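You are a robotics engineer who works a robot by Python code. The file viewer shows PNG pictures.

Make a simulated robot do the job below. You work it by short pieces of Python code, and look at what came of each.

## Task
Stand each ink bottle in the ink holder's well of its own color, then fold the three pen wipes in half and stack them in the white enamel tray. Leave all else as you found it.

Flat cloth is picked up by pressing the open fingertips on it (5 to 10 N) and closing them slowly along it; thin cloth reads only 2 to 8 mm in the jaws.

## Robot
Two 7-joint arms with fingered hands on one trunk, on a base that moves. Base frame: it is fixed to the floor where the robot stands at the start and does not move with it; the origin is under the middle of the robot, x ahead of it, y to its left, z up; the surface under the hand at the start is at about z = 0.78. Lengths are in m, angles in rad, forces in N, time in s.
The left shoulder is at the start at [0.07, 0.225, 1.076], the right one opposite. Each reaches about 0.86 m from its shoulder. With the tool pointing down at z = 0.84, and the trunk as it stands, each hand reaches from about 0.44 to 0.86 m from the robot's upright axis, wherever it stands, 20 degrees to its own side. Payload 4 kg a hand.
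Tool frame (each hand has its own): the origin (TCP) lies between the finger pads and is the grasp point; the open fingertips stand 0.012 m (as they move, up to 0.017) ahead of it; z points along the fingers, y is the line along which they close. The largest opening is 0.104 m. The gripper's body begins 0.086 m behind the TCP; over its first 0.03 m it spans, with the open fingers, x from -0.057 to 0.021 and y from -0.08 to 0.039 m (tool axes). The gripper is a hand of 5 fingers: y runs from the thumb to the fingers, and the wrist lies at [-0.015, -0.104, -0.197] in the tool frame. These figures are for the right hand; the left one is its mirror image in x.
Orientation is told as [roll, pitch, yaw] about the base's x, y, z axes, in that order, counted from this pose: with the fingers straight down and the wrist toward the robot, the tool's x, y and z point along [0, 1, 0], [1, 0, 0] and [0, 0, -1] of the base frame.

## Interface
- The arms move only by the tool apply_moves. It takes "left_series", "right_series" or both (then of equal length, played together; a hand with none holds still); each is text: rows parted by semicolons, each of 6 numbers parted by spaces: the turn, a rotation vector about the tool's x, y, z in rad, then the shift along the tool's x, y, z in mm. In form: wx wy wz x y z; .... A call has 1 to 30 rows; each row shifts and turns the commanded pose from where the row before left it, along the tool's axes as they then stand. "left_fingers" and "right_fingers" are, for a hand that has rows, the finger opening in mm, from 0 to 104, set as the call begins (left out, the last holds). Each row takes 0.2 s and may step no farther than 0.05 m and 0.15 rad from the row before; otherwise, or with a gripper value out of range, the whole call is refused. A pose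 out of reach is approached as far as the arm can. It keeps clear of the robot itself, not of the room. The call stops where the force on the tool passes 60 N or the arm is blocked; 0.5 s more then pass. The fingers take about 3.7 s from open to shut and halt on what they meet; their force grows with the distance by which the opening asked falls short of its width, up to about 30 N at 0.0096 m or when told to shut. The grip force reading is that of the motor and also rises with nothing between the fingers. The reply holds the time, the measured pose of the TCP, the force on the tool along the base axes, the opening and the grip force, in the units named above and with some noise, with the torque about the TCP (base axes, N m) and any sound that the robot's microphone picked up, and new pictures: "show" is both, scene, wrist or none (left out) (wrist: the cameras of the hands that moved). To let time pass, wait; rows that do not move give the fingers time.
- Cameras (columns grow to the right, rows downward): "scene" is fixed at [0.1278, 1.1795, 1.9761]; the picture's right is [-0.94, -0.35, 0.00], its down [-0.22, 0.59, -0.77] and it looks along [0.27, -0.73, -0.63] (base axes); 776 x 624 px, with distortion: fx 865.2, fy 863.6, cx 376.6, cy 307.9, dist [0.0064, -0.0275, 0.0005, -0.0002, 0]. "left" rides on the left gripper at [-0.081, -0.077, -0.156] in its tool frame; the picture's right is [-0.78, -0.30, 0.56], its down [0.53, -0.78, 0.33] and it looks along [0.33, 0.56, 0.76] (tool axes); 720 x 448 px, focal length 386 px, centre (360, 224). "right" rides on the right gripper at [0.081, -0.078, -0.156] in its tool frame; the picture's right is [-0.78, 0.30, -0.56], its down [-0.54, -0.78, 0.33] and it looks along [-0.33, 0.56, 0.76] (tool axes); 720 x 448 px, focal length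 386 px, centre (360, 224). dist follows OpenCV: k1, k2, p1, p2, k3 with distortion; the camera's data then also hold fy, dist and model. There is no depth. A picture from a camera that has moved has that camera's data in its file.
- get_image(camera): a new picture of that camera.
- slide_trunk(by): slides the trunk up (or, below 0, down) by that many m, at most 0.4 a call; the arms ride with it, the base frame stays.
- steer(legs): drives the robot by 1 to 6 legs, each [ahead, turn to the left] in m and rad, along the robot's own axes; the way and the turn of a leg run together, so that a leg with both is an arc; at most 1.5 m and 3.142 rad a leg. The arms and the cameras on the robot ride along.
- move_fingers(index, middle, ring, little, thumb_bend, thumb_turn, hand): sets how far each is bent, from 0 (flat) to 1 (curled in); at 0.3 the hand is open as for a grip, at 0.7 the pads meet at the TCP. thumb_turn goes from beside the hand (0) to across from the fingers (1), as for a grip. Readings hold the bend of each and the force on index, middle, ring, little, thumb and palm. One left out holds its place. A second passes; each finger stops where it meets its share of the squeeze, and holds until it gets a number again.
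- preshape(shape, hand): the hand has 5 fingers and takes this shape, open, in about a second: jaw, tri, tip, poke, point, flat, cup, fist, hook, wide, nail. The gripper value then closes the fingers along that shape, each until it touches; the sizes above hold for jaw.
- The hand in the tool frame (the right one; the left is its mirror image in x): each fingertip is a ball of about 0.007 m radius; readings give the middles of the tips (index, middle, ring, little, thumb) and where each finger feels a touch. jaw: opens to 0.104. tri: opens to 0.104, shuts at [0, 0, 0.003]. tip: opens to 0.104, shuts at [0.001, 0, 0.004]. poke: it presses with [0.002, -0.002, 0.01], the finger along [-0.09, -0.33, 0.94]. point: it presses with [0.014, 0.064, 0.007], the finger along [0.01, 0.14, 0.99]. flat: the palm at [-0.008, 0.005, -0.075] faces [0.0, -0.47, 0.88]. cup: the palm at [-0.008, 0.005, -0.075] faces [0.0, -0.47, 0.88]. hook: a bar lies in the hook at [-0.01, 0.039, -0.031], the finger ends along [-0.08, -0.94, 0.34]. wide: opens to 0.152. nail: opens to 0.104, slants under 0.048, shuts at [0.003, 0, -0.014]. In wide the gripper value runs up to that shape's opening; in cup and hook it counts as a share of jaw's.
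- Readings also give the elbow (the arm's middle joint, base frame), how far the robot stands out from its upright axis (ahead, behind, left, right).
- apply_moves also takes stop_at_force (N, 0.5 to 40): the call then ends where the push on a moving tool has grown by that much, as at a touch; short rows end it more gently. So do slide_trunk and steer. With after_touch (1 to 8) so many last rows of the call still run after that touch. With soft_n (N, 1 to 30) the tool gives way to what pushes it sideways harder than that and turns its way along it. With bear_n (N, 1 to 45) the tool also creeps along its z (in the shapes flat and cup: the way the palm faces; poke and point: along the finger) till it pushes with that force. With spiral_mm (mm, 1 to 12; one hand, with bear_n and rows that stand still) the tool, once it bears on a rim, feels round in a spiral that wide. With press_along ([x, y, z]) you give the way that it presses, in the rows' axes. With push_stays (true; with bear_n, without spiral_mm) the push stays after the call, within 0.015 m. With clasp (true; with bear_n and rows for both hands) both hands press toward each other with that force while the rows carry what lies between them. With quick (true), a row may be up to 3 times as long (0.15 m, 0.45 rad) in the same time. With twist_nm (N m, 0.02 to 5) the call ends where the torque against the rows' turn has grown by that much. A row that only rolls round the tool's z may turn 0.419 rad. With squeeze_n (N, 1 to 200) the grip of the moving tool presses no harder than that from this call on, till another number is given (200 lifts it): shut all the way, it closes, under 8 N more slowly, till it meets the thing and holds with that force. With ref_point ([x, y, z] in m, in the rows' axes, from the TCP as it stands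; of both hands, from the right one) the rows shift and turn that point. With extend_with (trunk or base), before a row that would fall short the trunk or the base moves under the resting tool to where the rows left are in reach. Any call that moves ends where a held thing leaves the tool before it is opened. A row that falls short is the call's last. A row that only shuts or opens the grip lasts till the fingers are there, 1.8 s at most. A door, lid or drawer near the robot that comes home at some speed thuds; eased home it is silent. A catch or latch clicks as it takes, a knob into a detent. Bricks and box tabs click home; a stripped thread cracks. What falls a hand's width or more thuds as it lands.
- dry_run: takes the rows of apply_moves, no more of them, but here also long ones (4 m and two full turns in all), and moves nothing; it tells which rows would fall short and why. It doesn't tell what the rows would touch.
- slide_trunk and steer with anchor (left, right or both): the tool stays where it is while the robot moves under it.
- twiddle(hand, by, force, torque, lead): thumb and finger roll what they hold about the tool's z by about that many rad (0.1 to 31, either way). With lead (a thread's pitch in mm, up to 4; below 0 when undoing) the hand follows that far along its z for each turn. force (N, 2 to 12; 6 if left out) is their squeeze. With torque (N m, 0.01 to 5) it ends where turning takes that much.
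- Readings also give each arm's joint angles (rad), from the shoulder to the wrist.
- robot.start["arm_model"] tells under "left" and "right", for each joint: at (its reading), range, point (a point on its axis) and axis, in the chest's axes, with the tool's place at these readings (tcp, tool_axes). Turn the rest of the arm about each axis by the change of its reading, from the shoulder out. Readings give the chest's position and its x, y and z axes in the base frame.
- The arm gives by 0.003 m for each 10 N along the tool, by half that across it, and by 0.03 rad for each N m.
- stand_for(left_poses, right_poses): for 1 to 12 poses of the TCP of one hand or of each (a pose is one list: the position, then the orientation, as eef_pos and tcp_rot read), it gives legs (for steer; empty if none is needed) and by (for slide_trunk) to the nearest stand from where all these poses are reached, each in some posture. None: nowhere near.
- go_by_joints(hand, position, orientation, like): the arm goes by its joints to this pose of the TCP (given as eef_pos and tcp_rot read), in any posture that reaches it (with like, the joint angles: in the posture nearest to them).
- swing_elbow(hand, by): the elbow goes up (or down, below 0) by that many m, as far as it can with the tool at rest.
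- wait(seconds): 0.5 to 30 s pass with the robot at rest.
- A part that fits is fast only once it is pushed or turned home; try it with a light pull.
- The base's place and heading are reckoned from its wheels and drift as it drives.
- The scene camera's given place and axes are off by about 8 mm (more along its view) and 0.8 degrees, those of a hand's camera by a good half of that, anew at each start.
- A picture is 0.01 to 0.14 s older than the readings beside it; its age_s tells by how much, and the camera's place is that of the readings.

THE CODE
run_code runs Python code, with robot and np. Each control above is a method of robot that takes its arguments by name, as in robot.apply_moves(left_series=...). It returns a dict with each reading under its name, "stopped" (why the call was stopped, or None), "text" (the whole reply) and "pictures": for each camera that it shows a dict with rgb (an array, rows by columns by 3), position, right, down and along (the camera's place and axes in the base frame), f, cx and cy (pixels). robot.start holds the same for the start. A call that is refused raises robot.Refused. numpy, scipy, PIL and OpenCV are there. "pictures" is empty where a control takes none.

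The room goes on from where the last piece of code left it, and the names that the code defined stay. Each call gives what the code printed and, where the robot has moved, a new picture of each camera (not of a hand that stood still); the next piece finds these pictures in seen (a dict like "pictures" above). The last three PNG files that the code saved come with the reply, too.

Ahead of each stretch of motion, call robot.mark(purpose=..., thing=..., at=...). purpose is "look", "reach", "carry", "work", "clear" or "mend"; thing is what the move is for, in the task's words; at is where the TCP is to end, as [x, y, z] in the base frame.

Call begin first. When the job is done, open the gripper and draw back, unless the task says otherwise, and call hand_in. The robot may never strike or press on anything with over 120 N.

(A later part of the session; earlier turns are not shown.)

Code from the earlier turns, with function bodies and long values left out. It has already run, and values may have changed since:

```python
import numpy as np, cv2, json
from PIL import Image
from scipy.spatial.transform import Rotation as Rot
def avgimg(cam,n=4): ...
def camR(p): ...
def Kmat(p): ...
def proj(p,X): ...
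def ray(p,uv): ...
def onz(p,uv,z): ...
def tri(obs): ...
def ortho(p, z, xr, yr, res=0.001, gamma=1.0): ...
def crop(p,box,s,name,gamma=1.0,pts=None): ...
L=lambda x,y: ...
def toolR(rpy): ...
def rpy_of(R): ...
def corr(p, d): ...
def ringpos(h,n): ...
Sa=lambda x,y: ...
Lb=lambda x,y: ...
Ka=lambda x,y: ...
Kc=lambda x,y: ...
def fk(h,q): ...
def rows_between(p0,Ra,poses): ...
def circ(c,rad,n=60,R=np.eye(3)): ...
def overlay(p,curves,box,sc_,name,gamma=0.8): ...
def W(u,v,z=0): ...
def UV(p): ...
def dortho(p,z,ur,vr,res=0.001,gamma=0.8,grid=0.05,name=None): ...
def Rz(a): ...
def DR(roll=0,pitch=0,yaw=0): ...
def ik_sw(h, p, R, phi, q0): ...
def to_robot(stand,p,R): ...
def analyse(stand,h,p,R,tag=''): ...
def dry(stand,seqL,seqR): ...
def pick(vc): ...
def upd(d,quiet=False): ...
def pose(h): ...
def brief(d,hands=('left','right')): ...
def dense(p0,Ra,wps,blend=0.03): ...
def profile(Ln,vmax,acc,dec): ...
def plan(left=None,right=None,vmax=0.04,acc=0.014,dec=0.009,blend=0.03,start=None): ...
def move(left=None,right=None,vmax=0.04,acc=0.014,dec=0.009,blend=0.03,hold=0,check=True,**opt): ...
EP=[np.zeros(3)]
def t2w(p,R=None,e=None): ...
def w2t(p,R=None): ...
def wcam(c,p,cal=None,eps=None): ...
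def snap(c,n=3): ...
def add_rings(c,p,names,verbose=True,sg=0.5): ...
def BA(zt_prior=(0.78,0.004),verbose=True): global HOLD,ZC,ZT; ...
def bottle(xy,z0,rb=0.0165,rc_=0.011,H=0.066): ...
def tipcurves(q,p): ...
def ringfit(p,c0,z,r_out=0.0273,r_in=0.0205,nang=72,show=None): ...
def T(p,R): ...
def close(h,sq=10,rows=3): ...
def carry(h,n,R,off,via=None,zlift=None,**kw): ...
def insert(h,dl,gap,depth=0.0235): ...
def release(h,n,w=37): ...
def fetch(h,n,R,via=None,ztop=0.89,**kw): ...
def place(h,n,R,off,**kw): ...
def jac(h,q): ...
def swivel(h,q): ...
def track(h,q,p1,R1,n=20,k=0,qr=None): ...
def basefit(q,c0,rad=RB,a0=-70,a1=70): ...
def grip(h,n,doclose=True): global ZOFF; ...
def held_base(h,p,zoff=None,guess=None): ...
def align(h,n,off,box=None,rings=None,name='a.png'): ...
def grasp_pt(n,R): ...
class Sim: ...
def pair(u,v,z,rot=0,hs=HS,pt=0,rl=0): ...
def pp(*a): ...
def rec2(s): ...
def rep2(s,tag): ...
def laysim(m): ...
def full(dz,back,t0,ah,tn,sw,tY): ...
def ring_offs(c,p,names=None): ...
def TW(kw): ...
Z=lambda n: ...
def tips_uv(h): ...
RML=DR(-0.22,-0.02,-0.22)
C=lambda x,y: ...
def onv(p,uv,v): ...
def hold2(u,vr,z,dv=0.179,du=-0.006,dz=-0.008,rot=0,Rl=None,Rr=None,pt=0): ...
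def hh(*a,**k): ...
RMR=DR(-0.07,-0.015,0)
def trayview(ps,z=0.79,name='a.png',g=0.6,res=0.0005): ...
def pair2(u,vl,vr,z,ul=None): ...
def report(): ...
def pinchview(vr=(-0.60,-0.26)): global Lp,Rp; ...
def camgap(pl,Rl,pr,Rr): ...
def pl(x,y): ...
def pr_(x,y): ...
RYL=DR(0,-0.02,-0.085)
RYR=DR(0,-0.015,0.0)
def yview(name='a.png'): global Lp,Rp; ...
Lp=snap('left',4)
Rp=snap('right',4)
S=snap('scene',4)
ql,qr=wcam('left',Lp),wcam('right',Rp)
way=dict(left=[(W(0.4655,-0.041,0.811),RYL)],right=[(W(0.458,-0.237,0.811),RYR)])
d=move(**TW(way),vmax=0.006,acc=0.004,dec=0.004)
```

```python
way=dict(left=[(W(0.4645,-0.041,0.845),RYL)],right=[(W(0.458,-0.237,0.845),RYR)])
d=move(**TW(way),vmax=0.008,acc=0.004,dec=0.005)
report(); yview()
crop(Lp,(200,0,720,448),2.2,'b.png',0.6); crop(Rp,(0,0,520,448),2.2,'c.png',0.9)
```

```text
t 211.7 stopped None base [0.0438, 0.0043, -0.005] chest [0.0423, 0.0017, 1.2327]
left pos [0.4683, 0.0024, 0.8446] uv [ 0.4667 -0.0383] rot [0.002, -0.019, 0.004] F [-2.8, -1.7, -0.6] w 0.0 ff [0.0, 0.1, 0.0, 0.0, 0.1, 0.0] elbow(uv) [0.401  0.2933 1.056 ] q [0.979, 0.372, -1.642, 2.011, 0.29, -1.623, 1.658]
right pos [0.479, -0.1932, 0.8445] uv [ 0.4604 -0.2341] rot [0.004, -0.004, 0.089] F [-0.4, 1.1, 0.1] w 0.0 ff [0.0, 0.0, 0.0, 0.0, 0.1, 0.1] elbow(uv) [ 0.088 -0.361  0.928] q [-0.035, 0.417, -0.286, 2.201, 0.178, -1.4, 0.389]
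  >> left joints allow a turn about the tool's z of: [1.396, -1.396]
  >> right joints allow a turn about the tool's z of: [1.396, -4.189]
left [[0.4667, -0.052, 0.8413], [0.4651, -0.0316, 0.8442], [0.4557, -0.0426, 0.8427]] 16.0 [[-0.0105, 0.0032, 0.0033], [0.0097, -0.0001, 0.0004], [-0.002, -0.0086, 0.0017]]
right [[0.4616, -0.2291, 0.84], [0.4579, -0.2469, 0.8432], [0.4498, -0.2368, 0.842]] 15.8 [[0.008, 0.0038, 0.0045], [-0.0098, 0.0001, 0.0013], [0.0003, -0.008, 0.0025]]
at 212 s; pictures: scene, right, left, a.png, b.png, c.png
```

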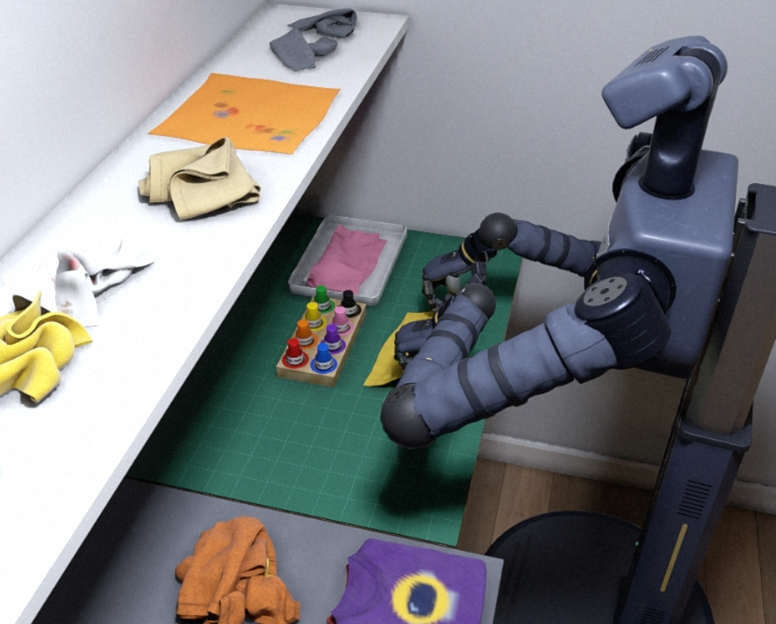

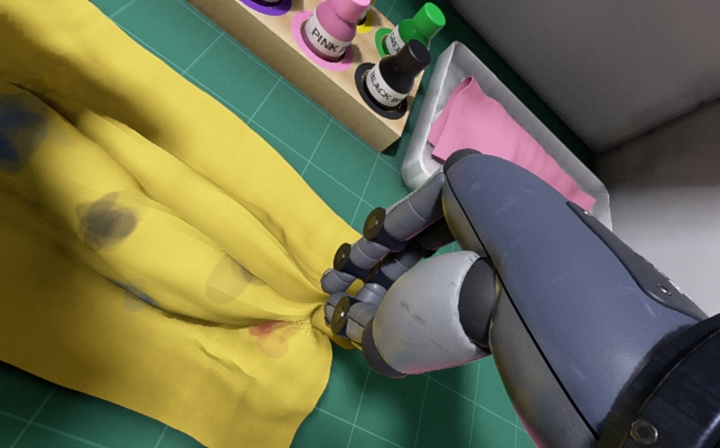

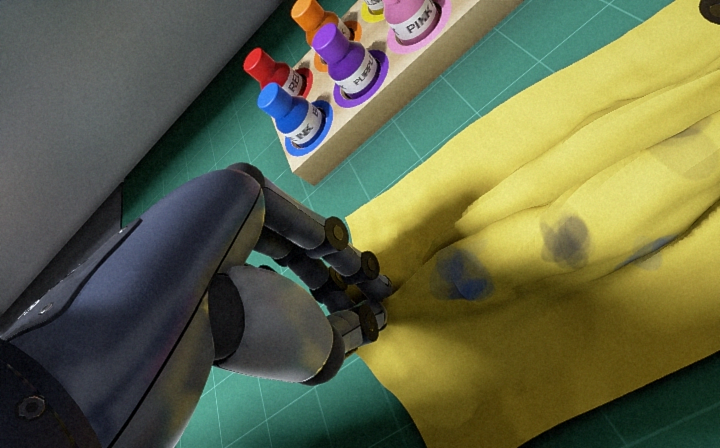

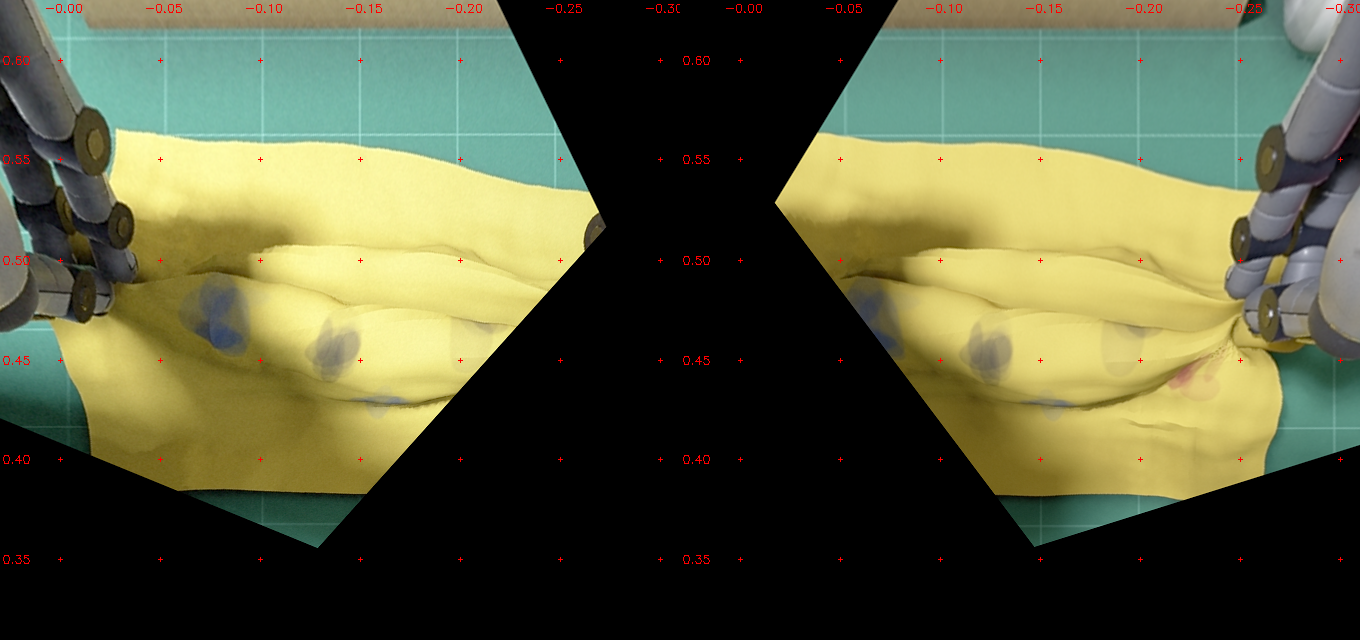

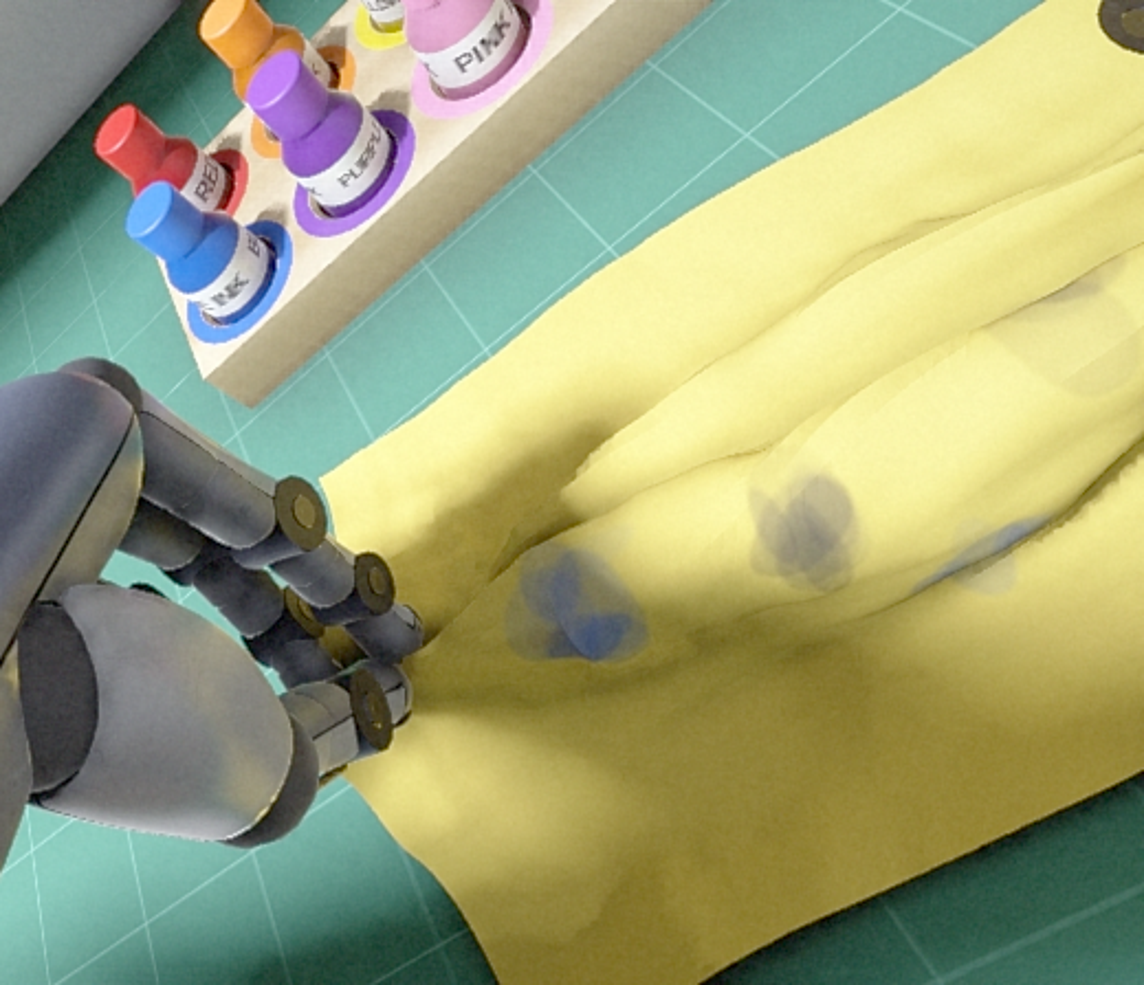

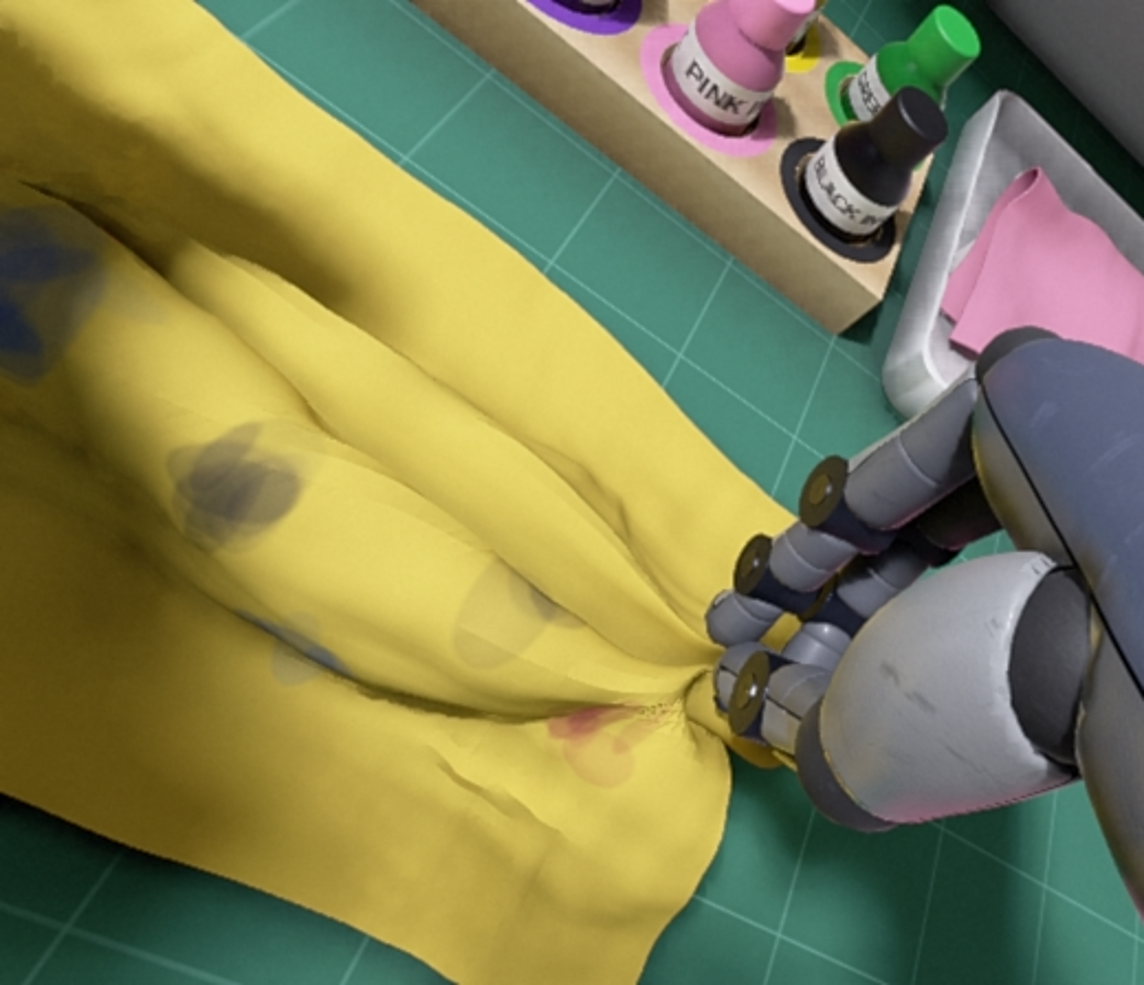

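```python
RYL2=DR(-0.10,-0.02,-0.12)
way=dict(left=[(W(0.4655,-0.041,0.885),DR(-0.04,-0.02,-0.10)),(W(0.474,-0.041,0.930),RYL2)],right=[(W(0.459,-0.237,0.878),RYR),(W(0.470,-0.236,0.916),RYR)])
s=Sim(); s.go(**way); s.base(0.13,-0.29); print([np.round(UV(s.pose(h)[0]),3) for h in('left','right')])
d=move(**TW(way),vmax=0.011,acc=0.004,dec=0.005)
report(); Lp=snap('left',2); Rp=snap('right',2); S=snap('scene',3)
crop(Lp,(200,0,720,448),2.2,'b.png',0.6); crop(Rp,(0,0,520,448),2.2,'c.png',0.9); crop(S,(320,240,540,420),6,'a.png',0.8)
```

```text
l mg 0.35(j4) sw 72 shelf 0.23 low 1.01 d 0.34-0.369 || r mg 0.22(j4) sw 27 shelf 0.25 low 0.88 d 0.30-0.320 elbow-wall 0.178
 base [ 0.168 -0.02  -0.295  1.233] l mg 0.35(j4) sw 72 shelf 0.15 low 1.04 d 0.34-0.336 || r mg 0.22(j4) sw 27 shelf 0.22 low 0.88 d 0.30-0.300 elbow-wall 0.136
[array([ 0.571, -0.194,  0.93 ]), array([ 0.512, -0.38 ,  0.916])]
t 214.3 stopped None base [0.0438, 0.0043, -0.005] chest [0.0421, 0.0017, 1.2327]
left pos [0.4778, 0.0031, 0.9298] uv [ 0.4763 -0.0384] rot [-0.096, -0.014, -0.037] F [-1.0, -0.8, -2.1] w 0.0 ff [0.0, 0.0, 0.0, 0.0, 0.0, 0.0] elbow(uv) [0.4139 0.3142 1.09  ] q [1.08, 0.445, -1.482, 2.162, 0.464, -1.641, 1.595]
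right pos [0.4906, -0.1906, 0.9166] uv [ 0.4722 -0.2325] rot [-0.002, -0.016, 0.089] F [-1.0, 0.5, 0.3] w 0.0 ff [0.0, 0.1, 0.0, 0.0, 0.1, 0.1] elbow(uv) [ 0.139  -0.3625  0.932 ] q [0.133, 0.403, -0.269, 2.299, 0.246, -1.646, 0.391]
  >> left joints allow a turn about the tool's z of: [4.363, -1.396]
  >> right joints allow a turn about the tool's z of: [1.047, -4.189]
left [[0.4758, -0.0525, 0.9276], [0.475, -0.0319, 0.9285], [0.4651, -0.0425, 0.9282]] 15.8 [[-0.0105, 0.0032, 0.0033], [0.0097, -0.0001, 0.0004], [-0.002, -0.0086, 0.0017]]
right [[0.4734, -0.2275, 0.9121], [0.4697, -0.2453, 0.9153], [0.4616, -0.2352, 0.914]] 15.9 [[0.008, 0.0038, 0.0045], [-0.0098, 0.0001, 0.0013], [0.0003, -0.008, 0.0025]]
at 216 s; pictures: scene, right, left, b.png, c.png, a.png
```

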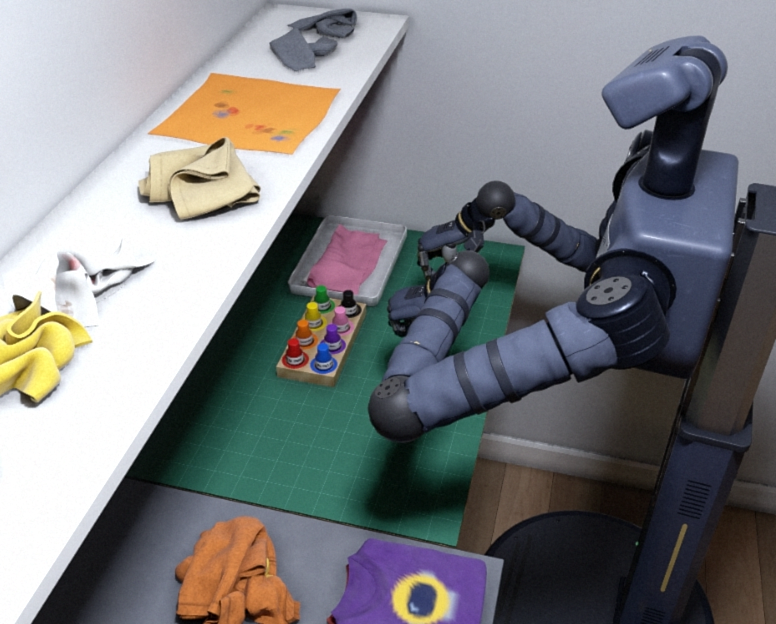

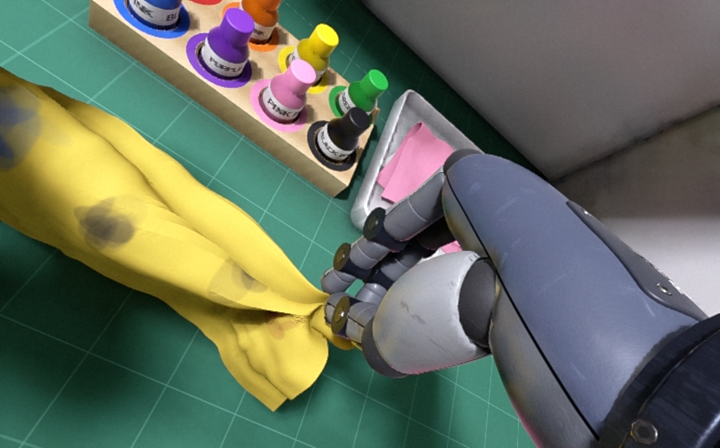

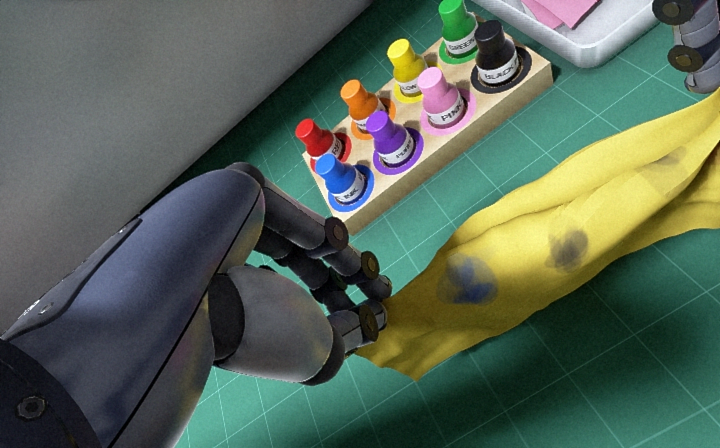

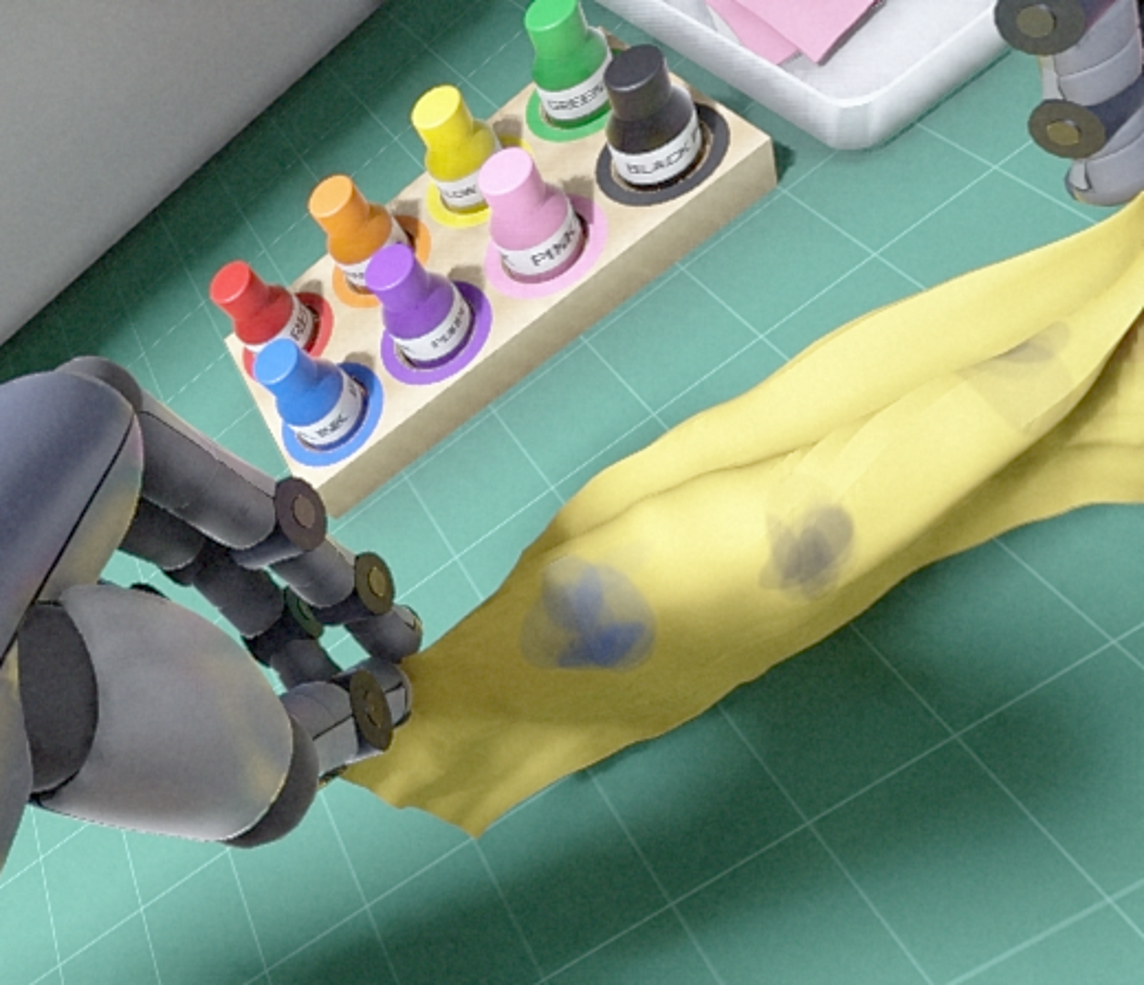

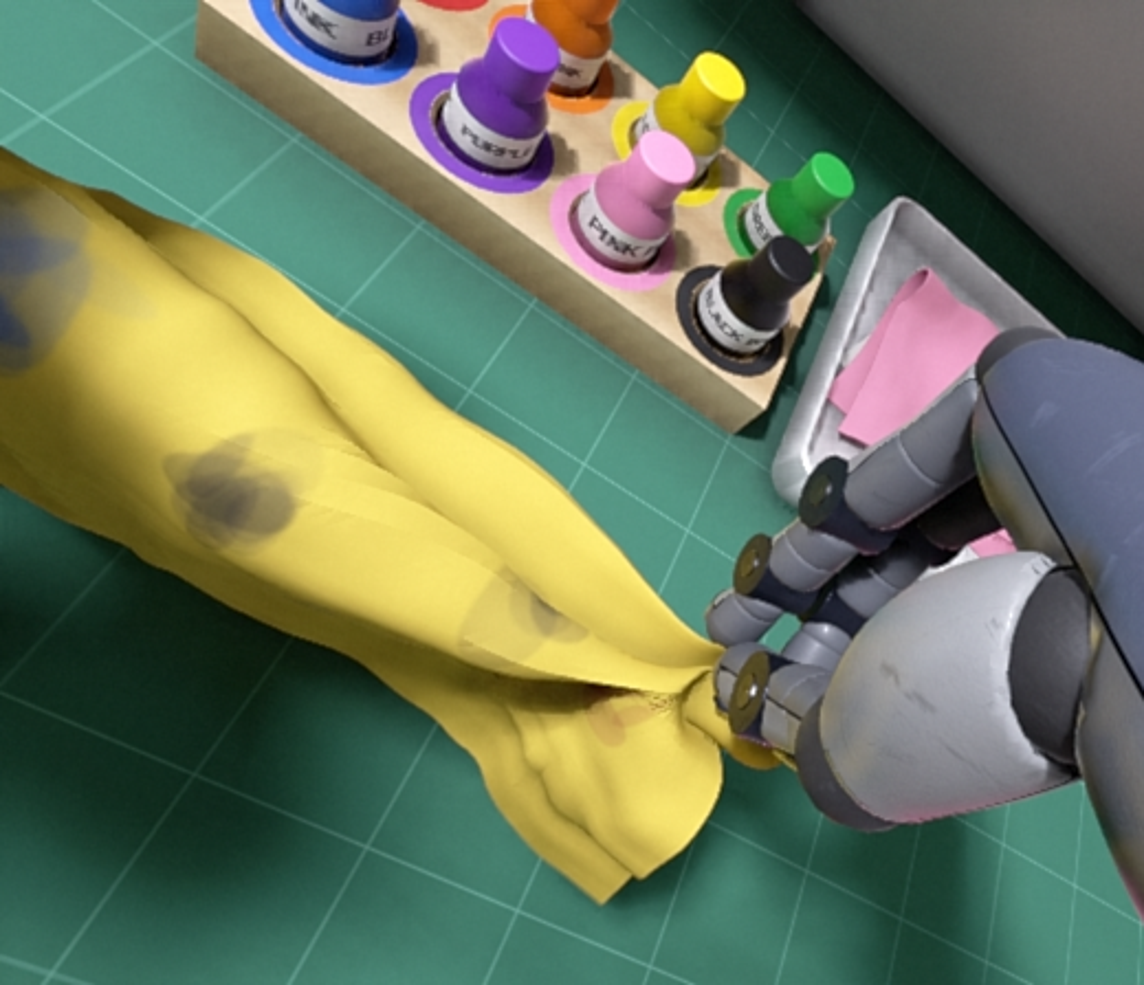

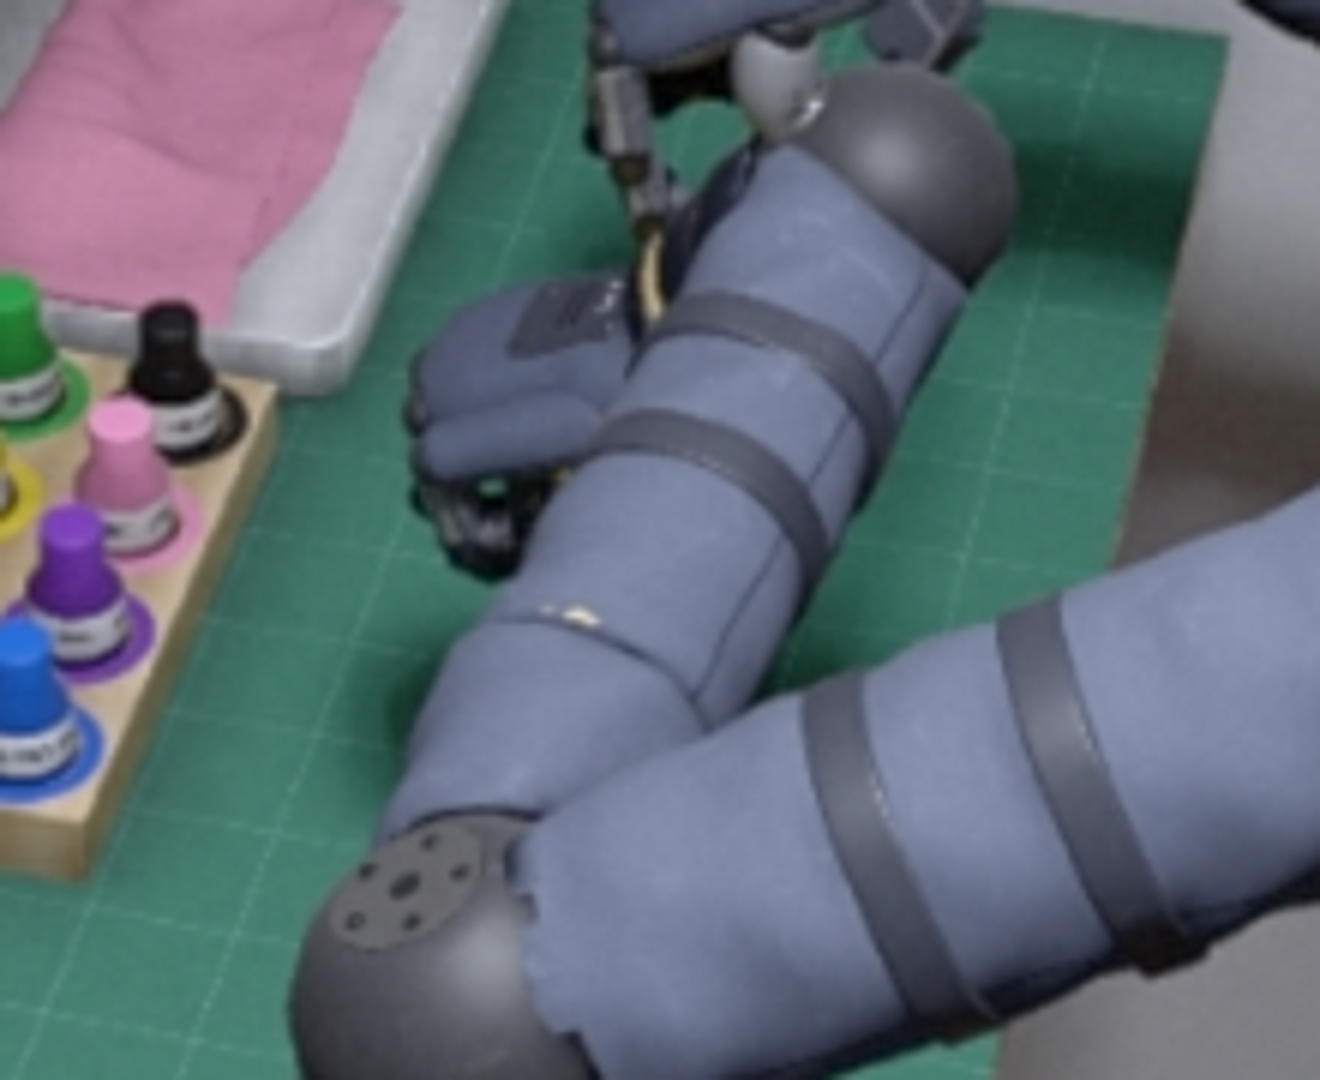

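```python
robot.mark(purpose='carry',thing='yellow pen wipe',at=list(map(float,W(0.755,-0.513,0.818))))
d=upd(robot.steer(legs=[[0.13,-0.29]])); brief(d)
EP.append(EP[-1].copy())
Lp=snap('left',3); Rp=snap('right',3); report()
print(EP[-1]); print(ring_offs('left',Lp)); print(ring_offs('right',Rp))
crop(Lp,(200,0,720,448),2.2,'b.png',0.6); crop(Rp,(0,0,520,448),2.2,'c.png',0.9)
trayview([('left',Lp),('right',Rp)],z=0.795)
```

```text
t 218.5 stopped None base [0.1707, -0.02, -0.292] chest [0.1715, -0.0172, 1.2327]
left pos [0.5896, -0.139, 0.9288] uv [ 0.5753 -0.1897] rot [-0.094, -0.014, -0.323] F [-1.6, 0.5, -1.9] w 0.0 ff [0.0, 0.0, 0.0, 0.0, 0.0, 0.0] elbow(uv) [0.6139 0.1673 1.09  ] q [1.079, 0.445, -1.482, 2.161, 0.463, -1.639, 1.595]
right pos [0.5463, -0.3286, 0.9154] uv [ 0.5157 -0.3748] rot [-0.002, -0.014, -0.197] F [0.7, -0.2, -0.1] w 0.0 ff [0.0, 0.0, 0.0, 0.0, 0.0, 0.0] elbow(uv) [ 0.1586 -0.4033  0.932 ] q [0.129, 0.405, -0.267, 2.299, 0.246, -1.644, 0.391]
left [[0.5714, -0.204, 0.9265], [0.5765, -0.184, 0.9275], [0.564, -0.1914, 0.9272]] 16.2 [[-0.0105, 0.0032, 0.0033], [0.0097, -0.0001, 0.0004], [-0.002, -0.0086, 0.0017]]
right [[0.5188, -0.3713, 0.9109], [0.5102, -0.3873, 0.9141], [0.5053, -0.3754, 0.9128]] 16.3 [[0.008, 0.0038, 0.0045], [-0.0098, 0.0001, 0.0013], [0.0003, -0.008, 0.0025]]
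[-0.0021 -0.0027 -0.0013]
[('blue', array([-1. ,  1.6]), 100), ('black', array([0.1, 2.1]), 74)]
[('black', array([0.4, 3.5]), 63)]
at 220 s; pictures: scene, right, left, b.png, c.png, a.png
```

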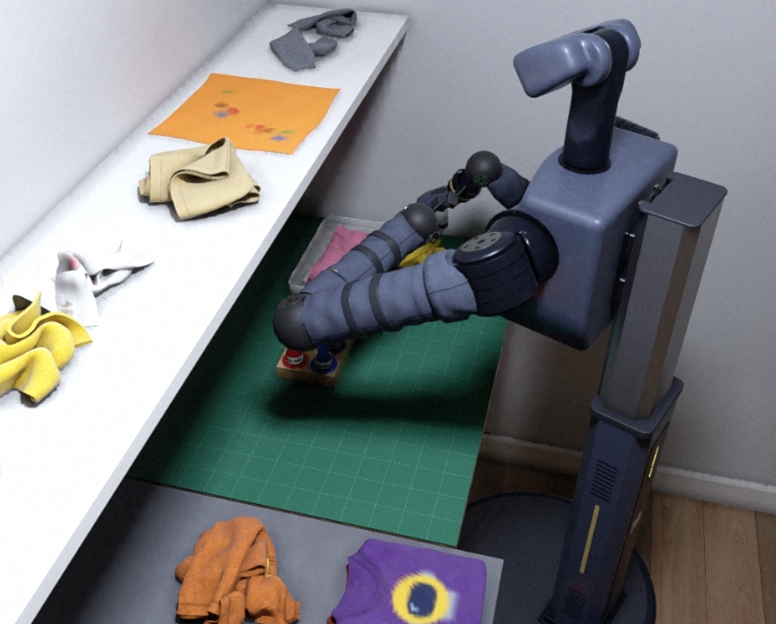

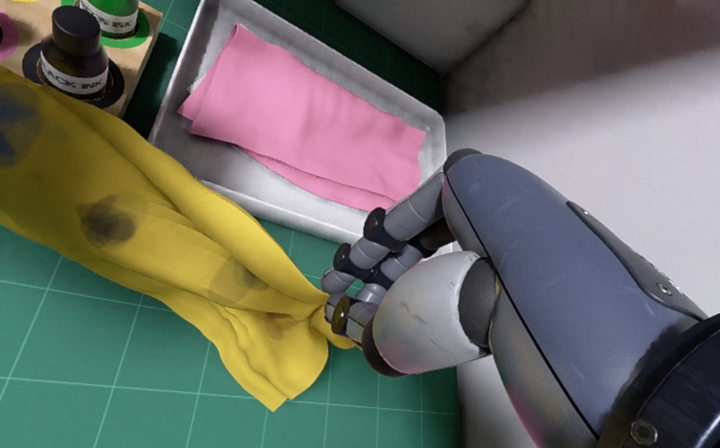

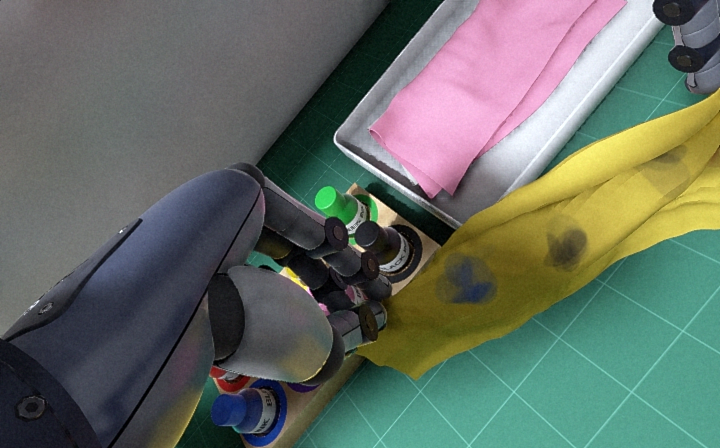

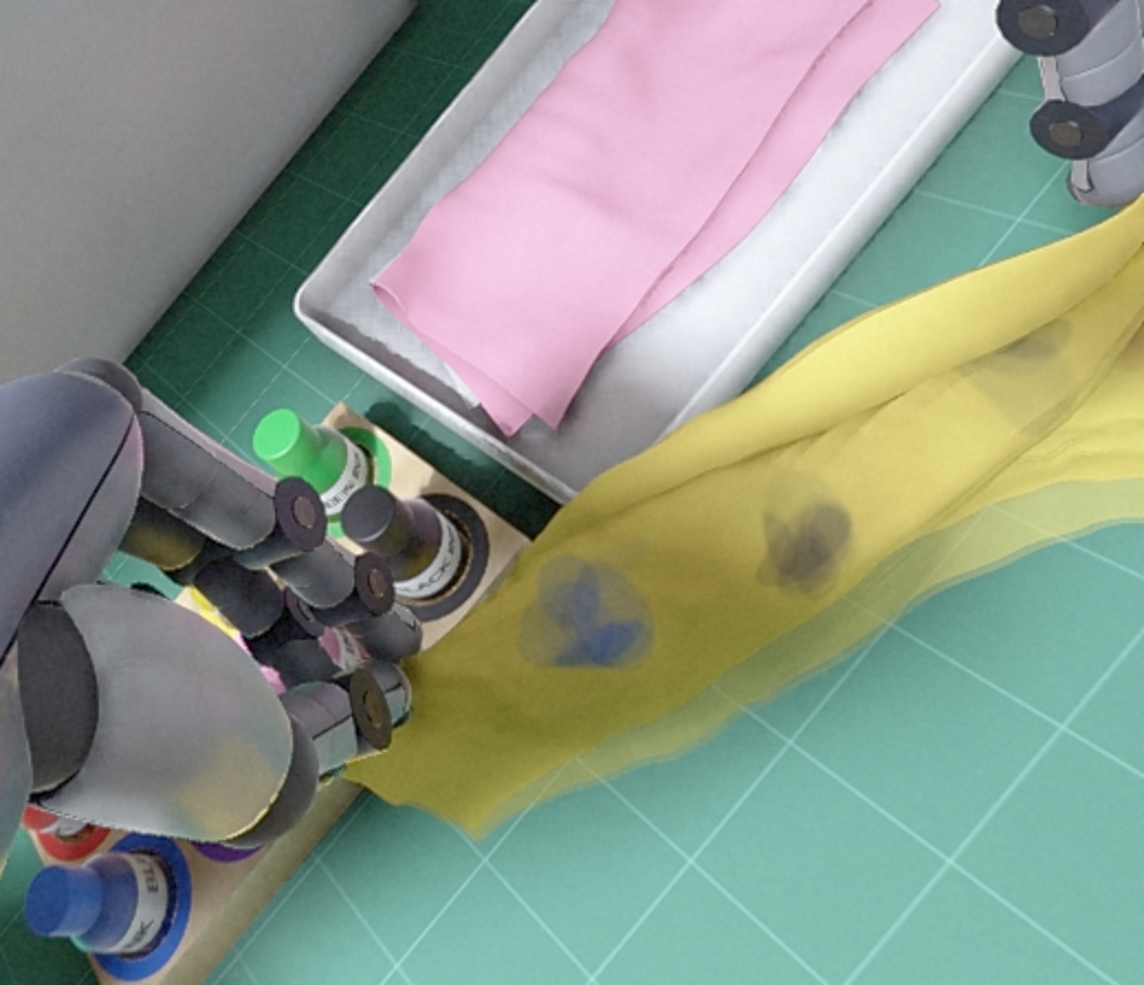

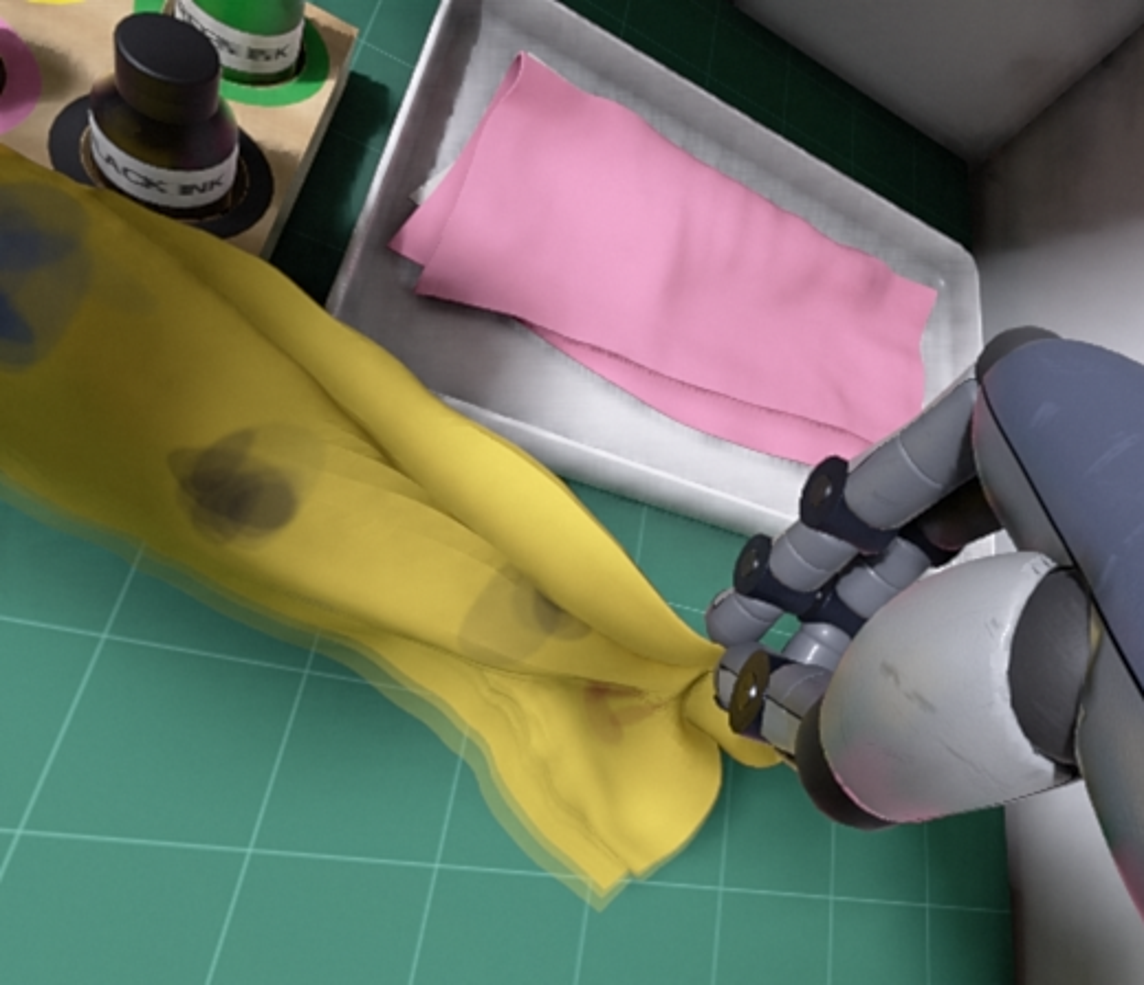

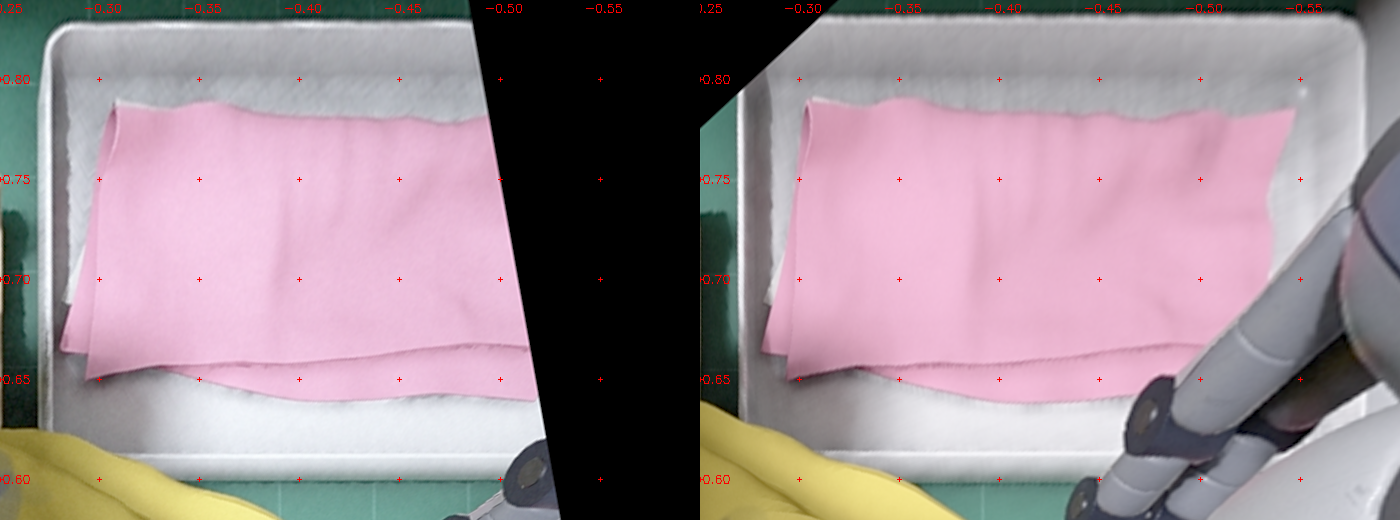

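```python
EP[-1][:2]-=np.array([0.0,0.0025])
pl_,pr2=t2w(*pose('left'))[0],t2w(*pose('right'))[0]; D0=np.linalg.norm(pl_-pr2); print(UV(pl_),UV(pr2),D0)
def yw(u,vr,z,du,dz,Rl=RML,Rr=RMR,D=None):
    D=D0-0.001 if D is None else D
    dv=np.sqrt(D**2-du**2-dz**2); return (W(u+du,vr+dv,z+dz),Rl),(W(u,vr,z),Rr)
def yway(*a): x=[yw(*w) for w in a]; return dict(left=[i[0] for i in x],right=[i[1] for i in x])
def seps(way,**k):
    kw=plan(**TW(way),**k); P={}
    for h in('left','right'):
        p,R=pose(h); p=p.copy(); R=R.copy(); o=[]
        for r in kw[h+'_series'].split(';'):
            x=np.array(r.split(),float); p=p+R@x[3:]/1000; R=R@Rot.from_rotvec(x[:3]).as_matrix(); o.append((p.copy(),R.copy()))
        P[h]=o
    print('sep',[round(float(np.linalg.norm(a[0]-b[0])),4) for a,b in zip(P['left'],P['right'])])
    print('gap',min(camgap(*a,*b) for a,b in zip(P['left'],P['right'])), 'end',UV(t2w(*P['left'][-1])[0]),UV(t2w(*P['right'][-1])[0]))
way=yway((0.524,-0.448,0.906,0.030,0.017,DR(-0.16,-0.02,-0.31),DR(-0.03,-0.015,-0.14)),
         (0.545,-0.505,0.896,0.004,0.021,RML,DR(-0.06,-0.015,-0.01)),(0.585,-0.514,0.884,0.004,0.024),(0.625,-0.515,0.876,0.008,0.024),(0.650,-0.515,0.868,0.013,0.020))
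s=Sim(); s.go(**way); seps(way,vmax=0.018,acc=0.004,dec=0.006)
```

```text
[ 0.5725 -0.1953  0.9288] [ 0.5127 -0.3804  0.9154] 0.1949425812899788
               l mg 0.31(j6) sw 68 shelf 0.15 low 1.01 d 0.34-0.491 || r mg 0.24(j4) sw 32 shelf 0.19 low 0.89 d 0.31-0.493 elbow-wall 0.069
sep [0.1947, 0.1941, 0.1933, 0.1923, 0.1914, 0.1905, 0.1895, 0.1885, 0.1873, 0.1862, 0.1867, 0.1909, 0.1924, 0.1935, 0.194, 0.194, 0.194, 0.194, 0.1939]
gap 0.06135412682875065 end [ 0.663  -0.3225  0.888 ] [ 0.65  -0.515  0.868]
at 220 s; pictures: none, as the robot has not moved
```

```python
d=move(**TW(way),vmax=0.018,acc=0.004,dec=0.006)
Lp=snap('left',2); Rp=snap('right',2); report()
crop(Lp,(200,0,720,448),2.2,'b.png',0.6); crop(Rp,(0,0,520,448),2.2,'c.png',0.8)
im=[dortho(wcam(c,p),0.808,(0.52,0.78),(-0.60,-0.25),0.0005,gamma=0.6) for c,p in(('left',Lp),('right',Rp))]
Image.fromarray(np.hstack(im)).save('a.png')
```

```text
t 224.9 stopped None base [0.1708, -0.02, -0.292] chest [0.1703, -0.0163, 1.2326]
left pos [0.6901, -0.257, 0.8886] uv [ 0.6652 -0.316 ] rot [-0.225, -0.019, -0.133] F [-2.1, 1.6, -1.1] w 0.0 ff [0.1, 0.1, 0.0, 0.0, 0.0, 0.0] elbow(uv) [0.5967 0.0744 1.076 ] q [1.066, 0.155, -1.428, 1.527, 0.41, -1.361, 1.621]
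right pos [0.6939, -0.4493, 0.8686] uv [ 0.6522 -0.5079] rot [-0.07, -0.012, 0.082] F [0.8, -0.2, 0.8] w 0.0 ff [0.1, 0.0, 0.0, 0.0, 0.0, 0.0] elbow(uv) [ 0.2503 -0.4565  0.982 ] q [0.513, 0.454, -0.279, 1.515, 0.588, -1.237, -0.159]
  >> left joints allow a turn about the tool's z of: [1.047, -1.222]
  >> right joints allow a turn about the tool's z of: [2.793, -1.571]
left [[0.6629, -0.3331, 0.8878], [0.6642, -0.3126, 0.886], [0.6533, -0.3221, 0.8872]] 15.4 [[-0.0105, 0.0032, 0.0033], [0.0097, -0.0001, 0.0004], [-0.002, -0.0086, 0.0017]]
right [[0.653, -0.506, 0.8636], [0.6491, -0.5235, 0.868], [0.6411, -0.5134, 0.866]] 15.7 [[0.008, 0.0038, 0.0045], [-0.0098, 0.0001, 0.0013], [0.0003, -0.008, 0.0025]]
at 225 s; pictures: scene, right, left, b.png, c.png, a.png
```

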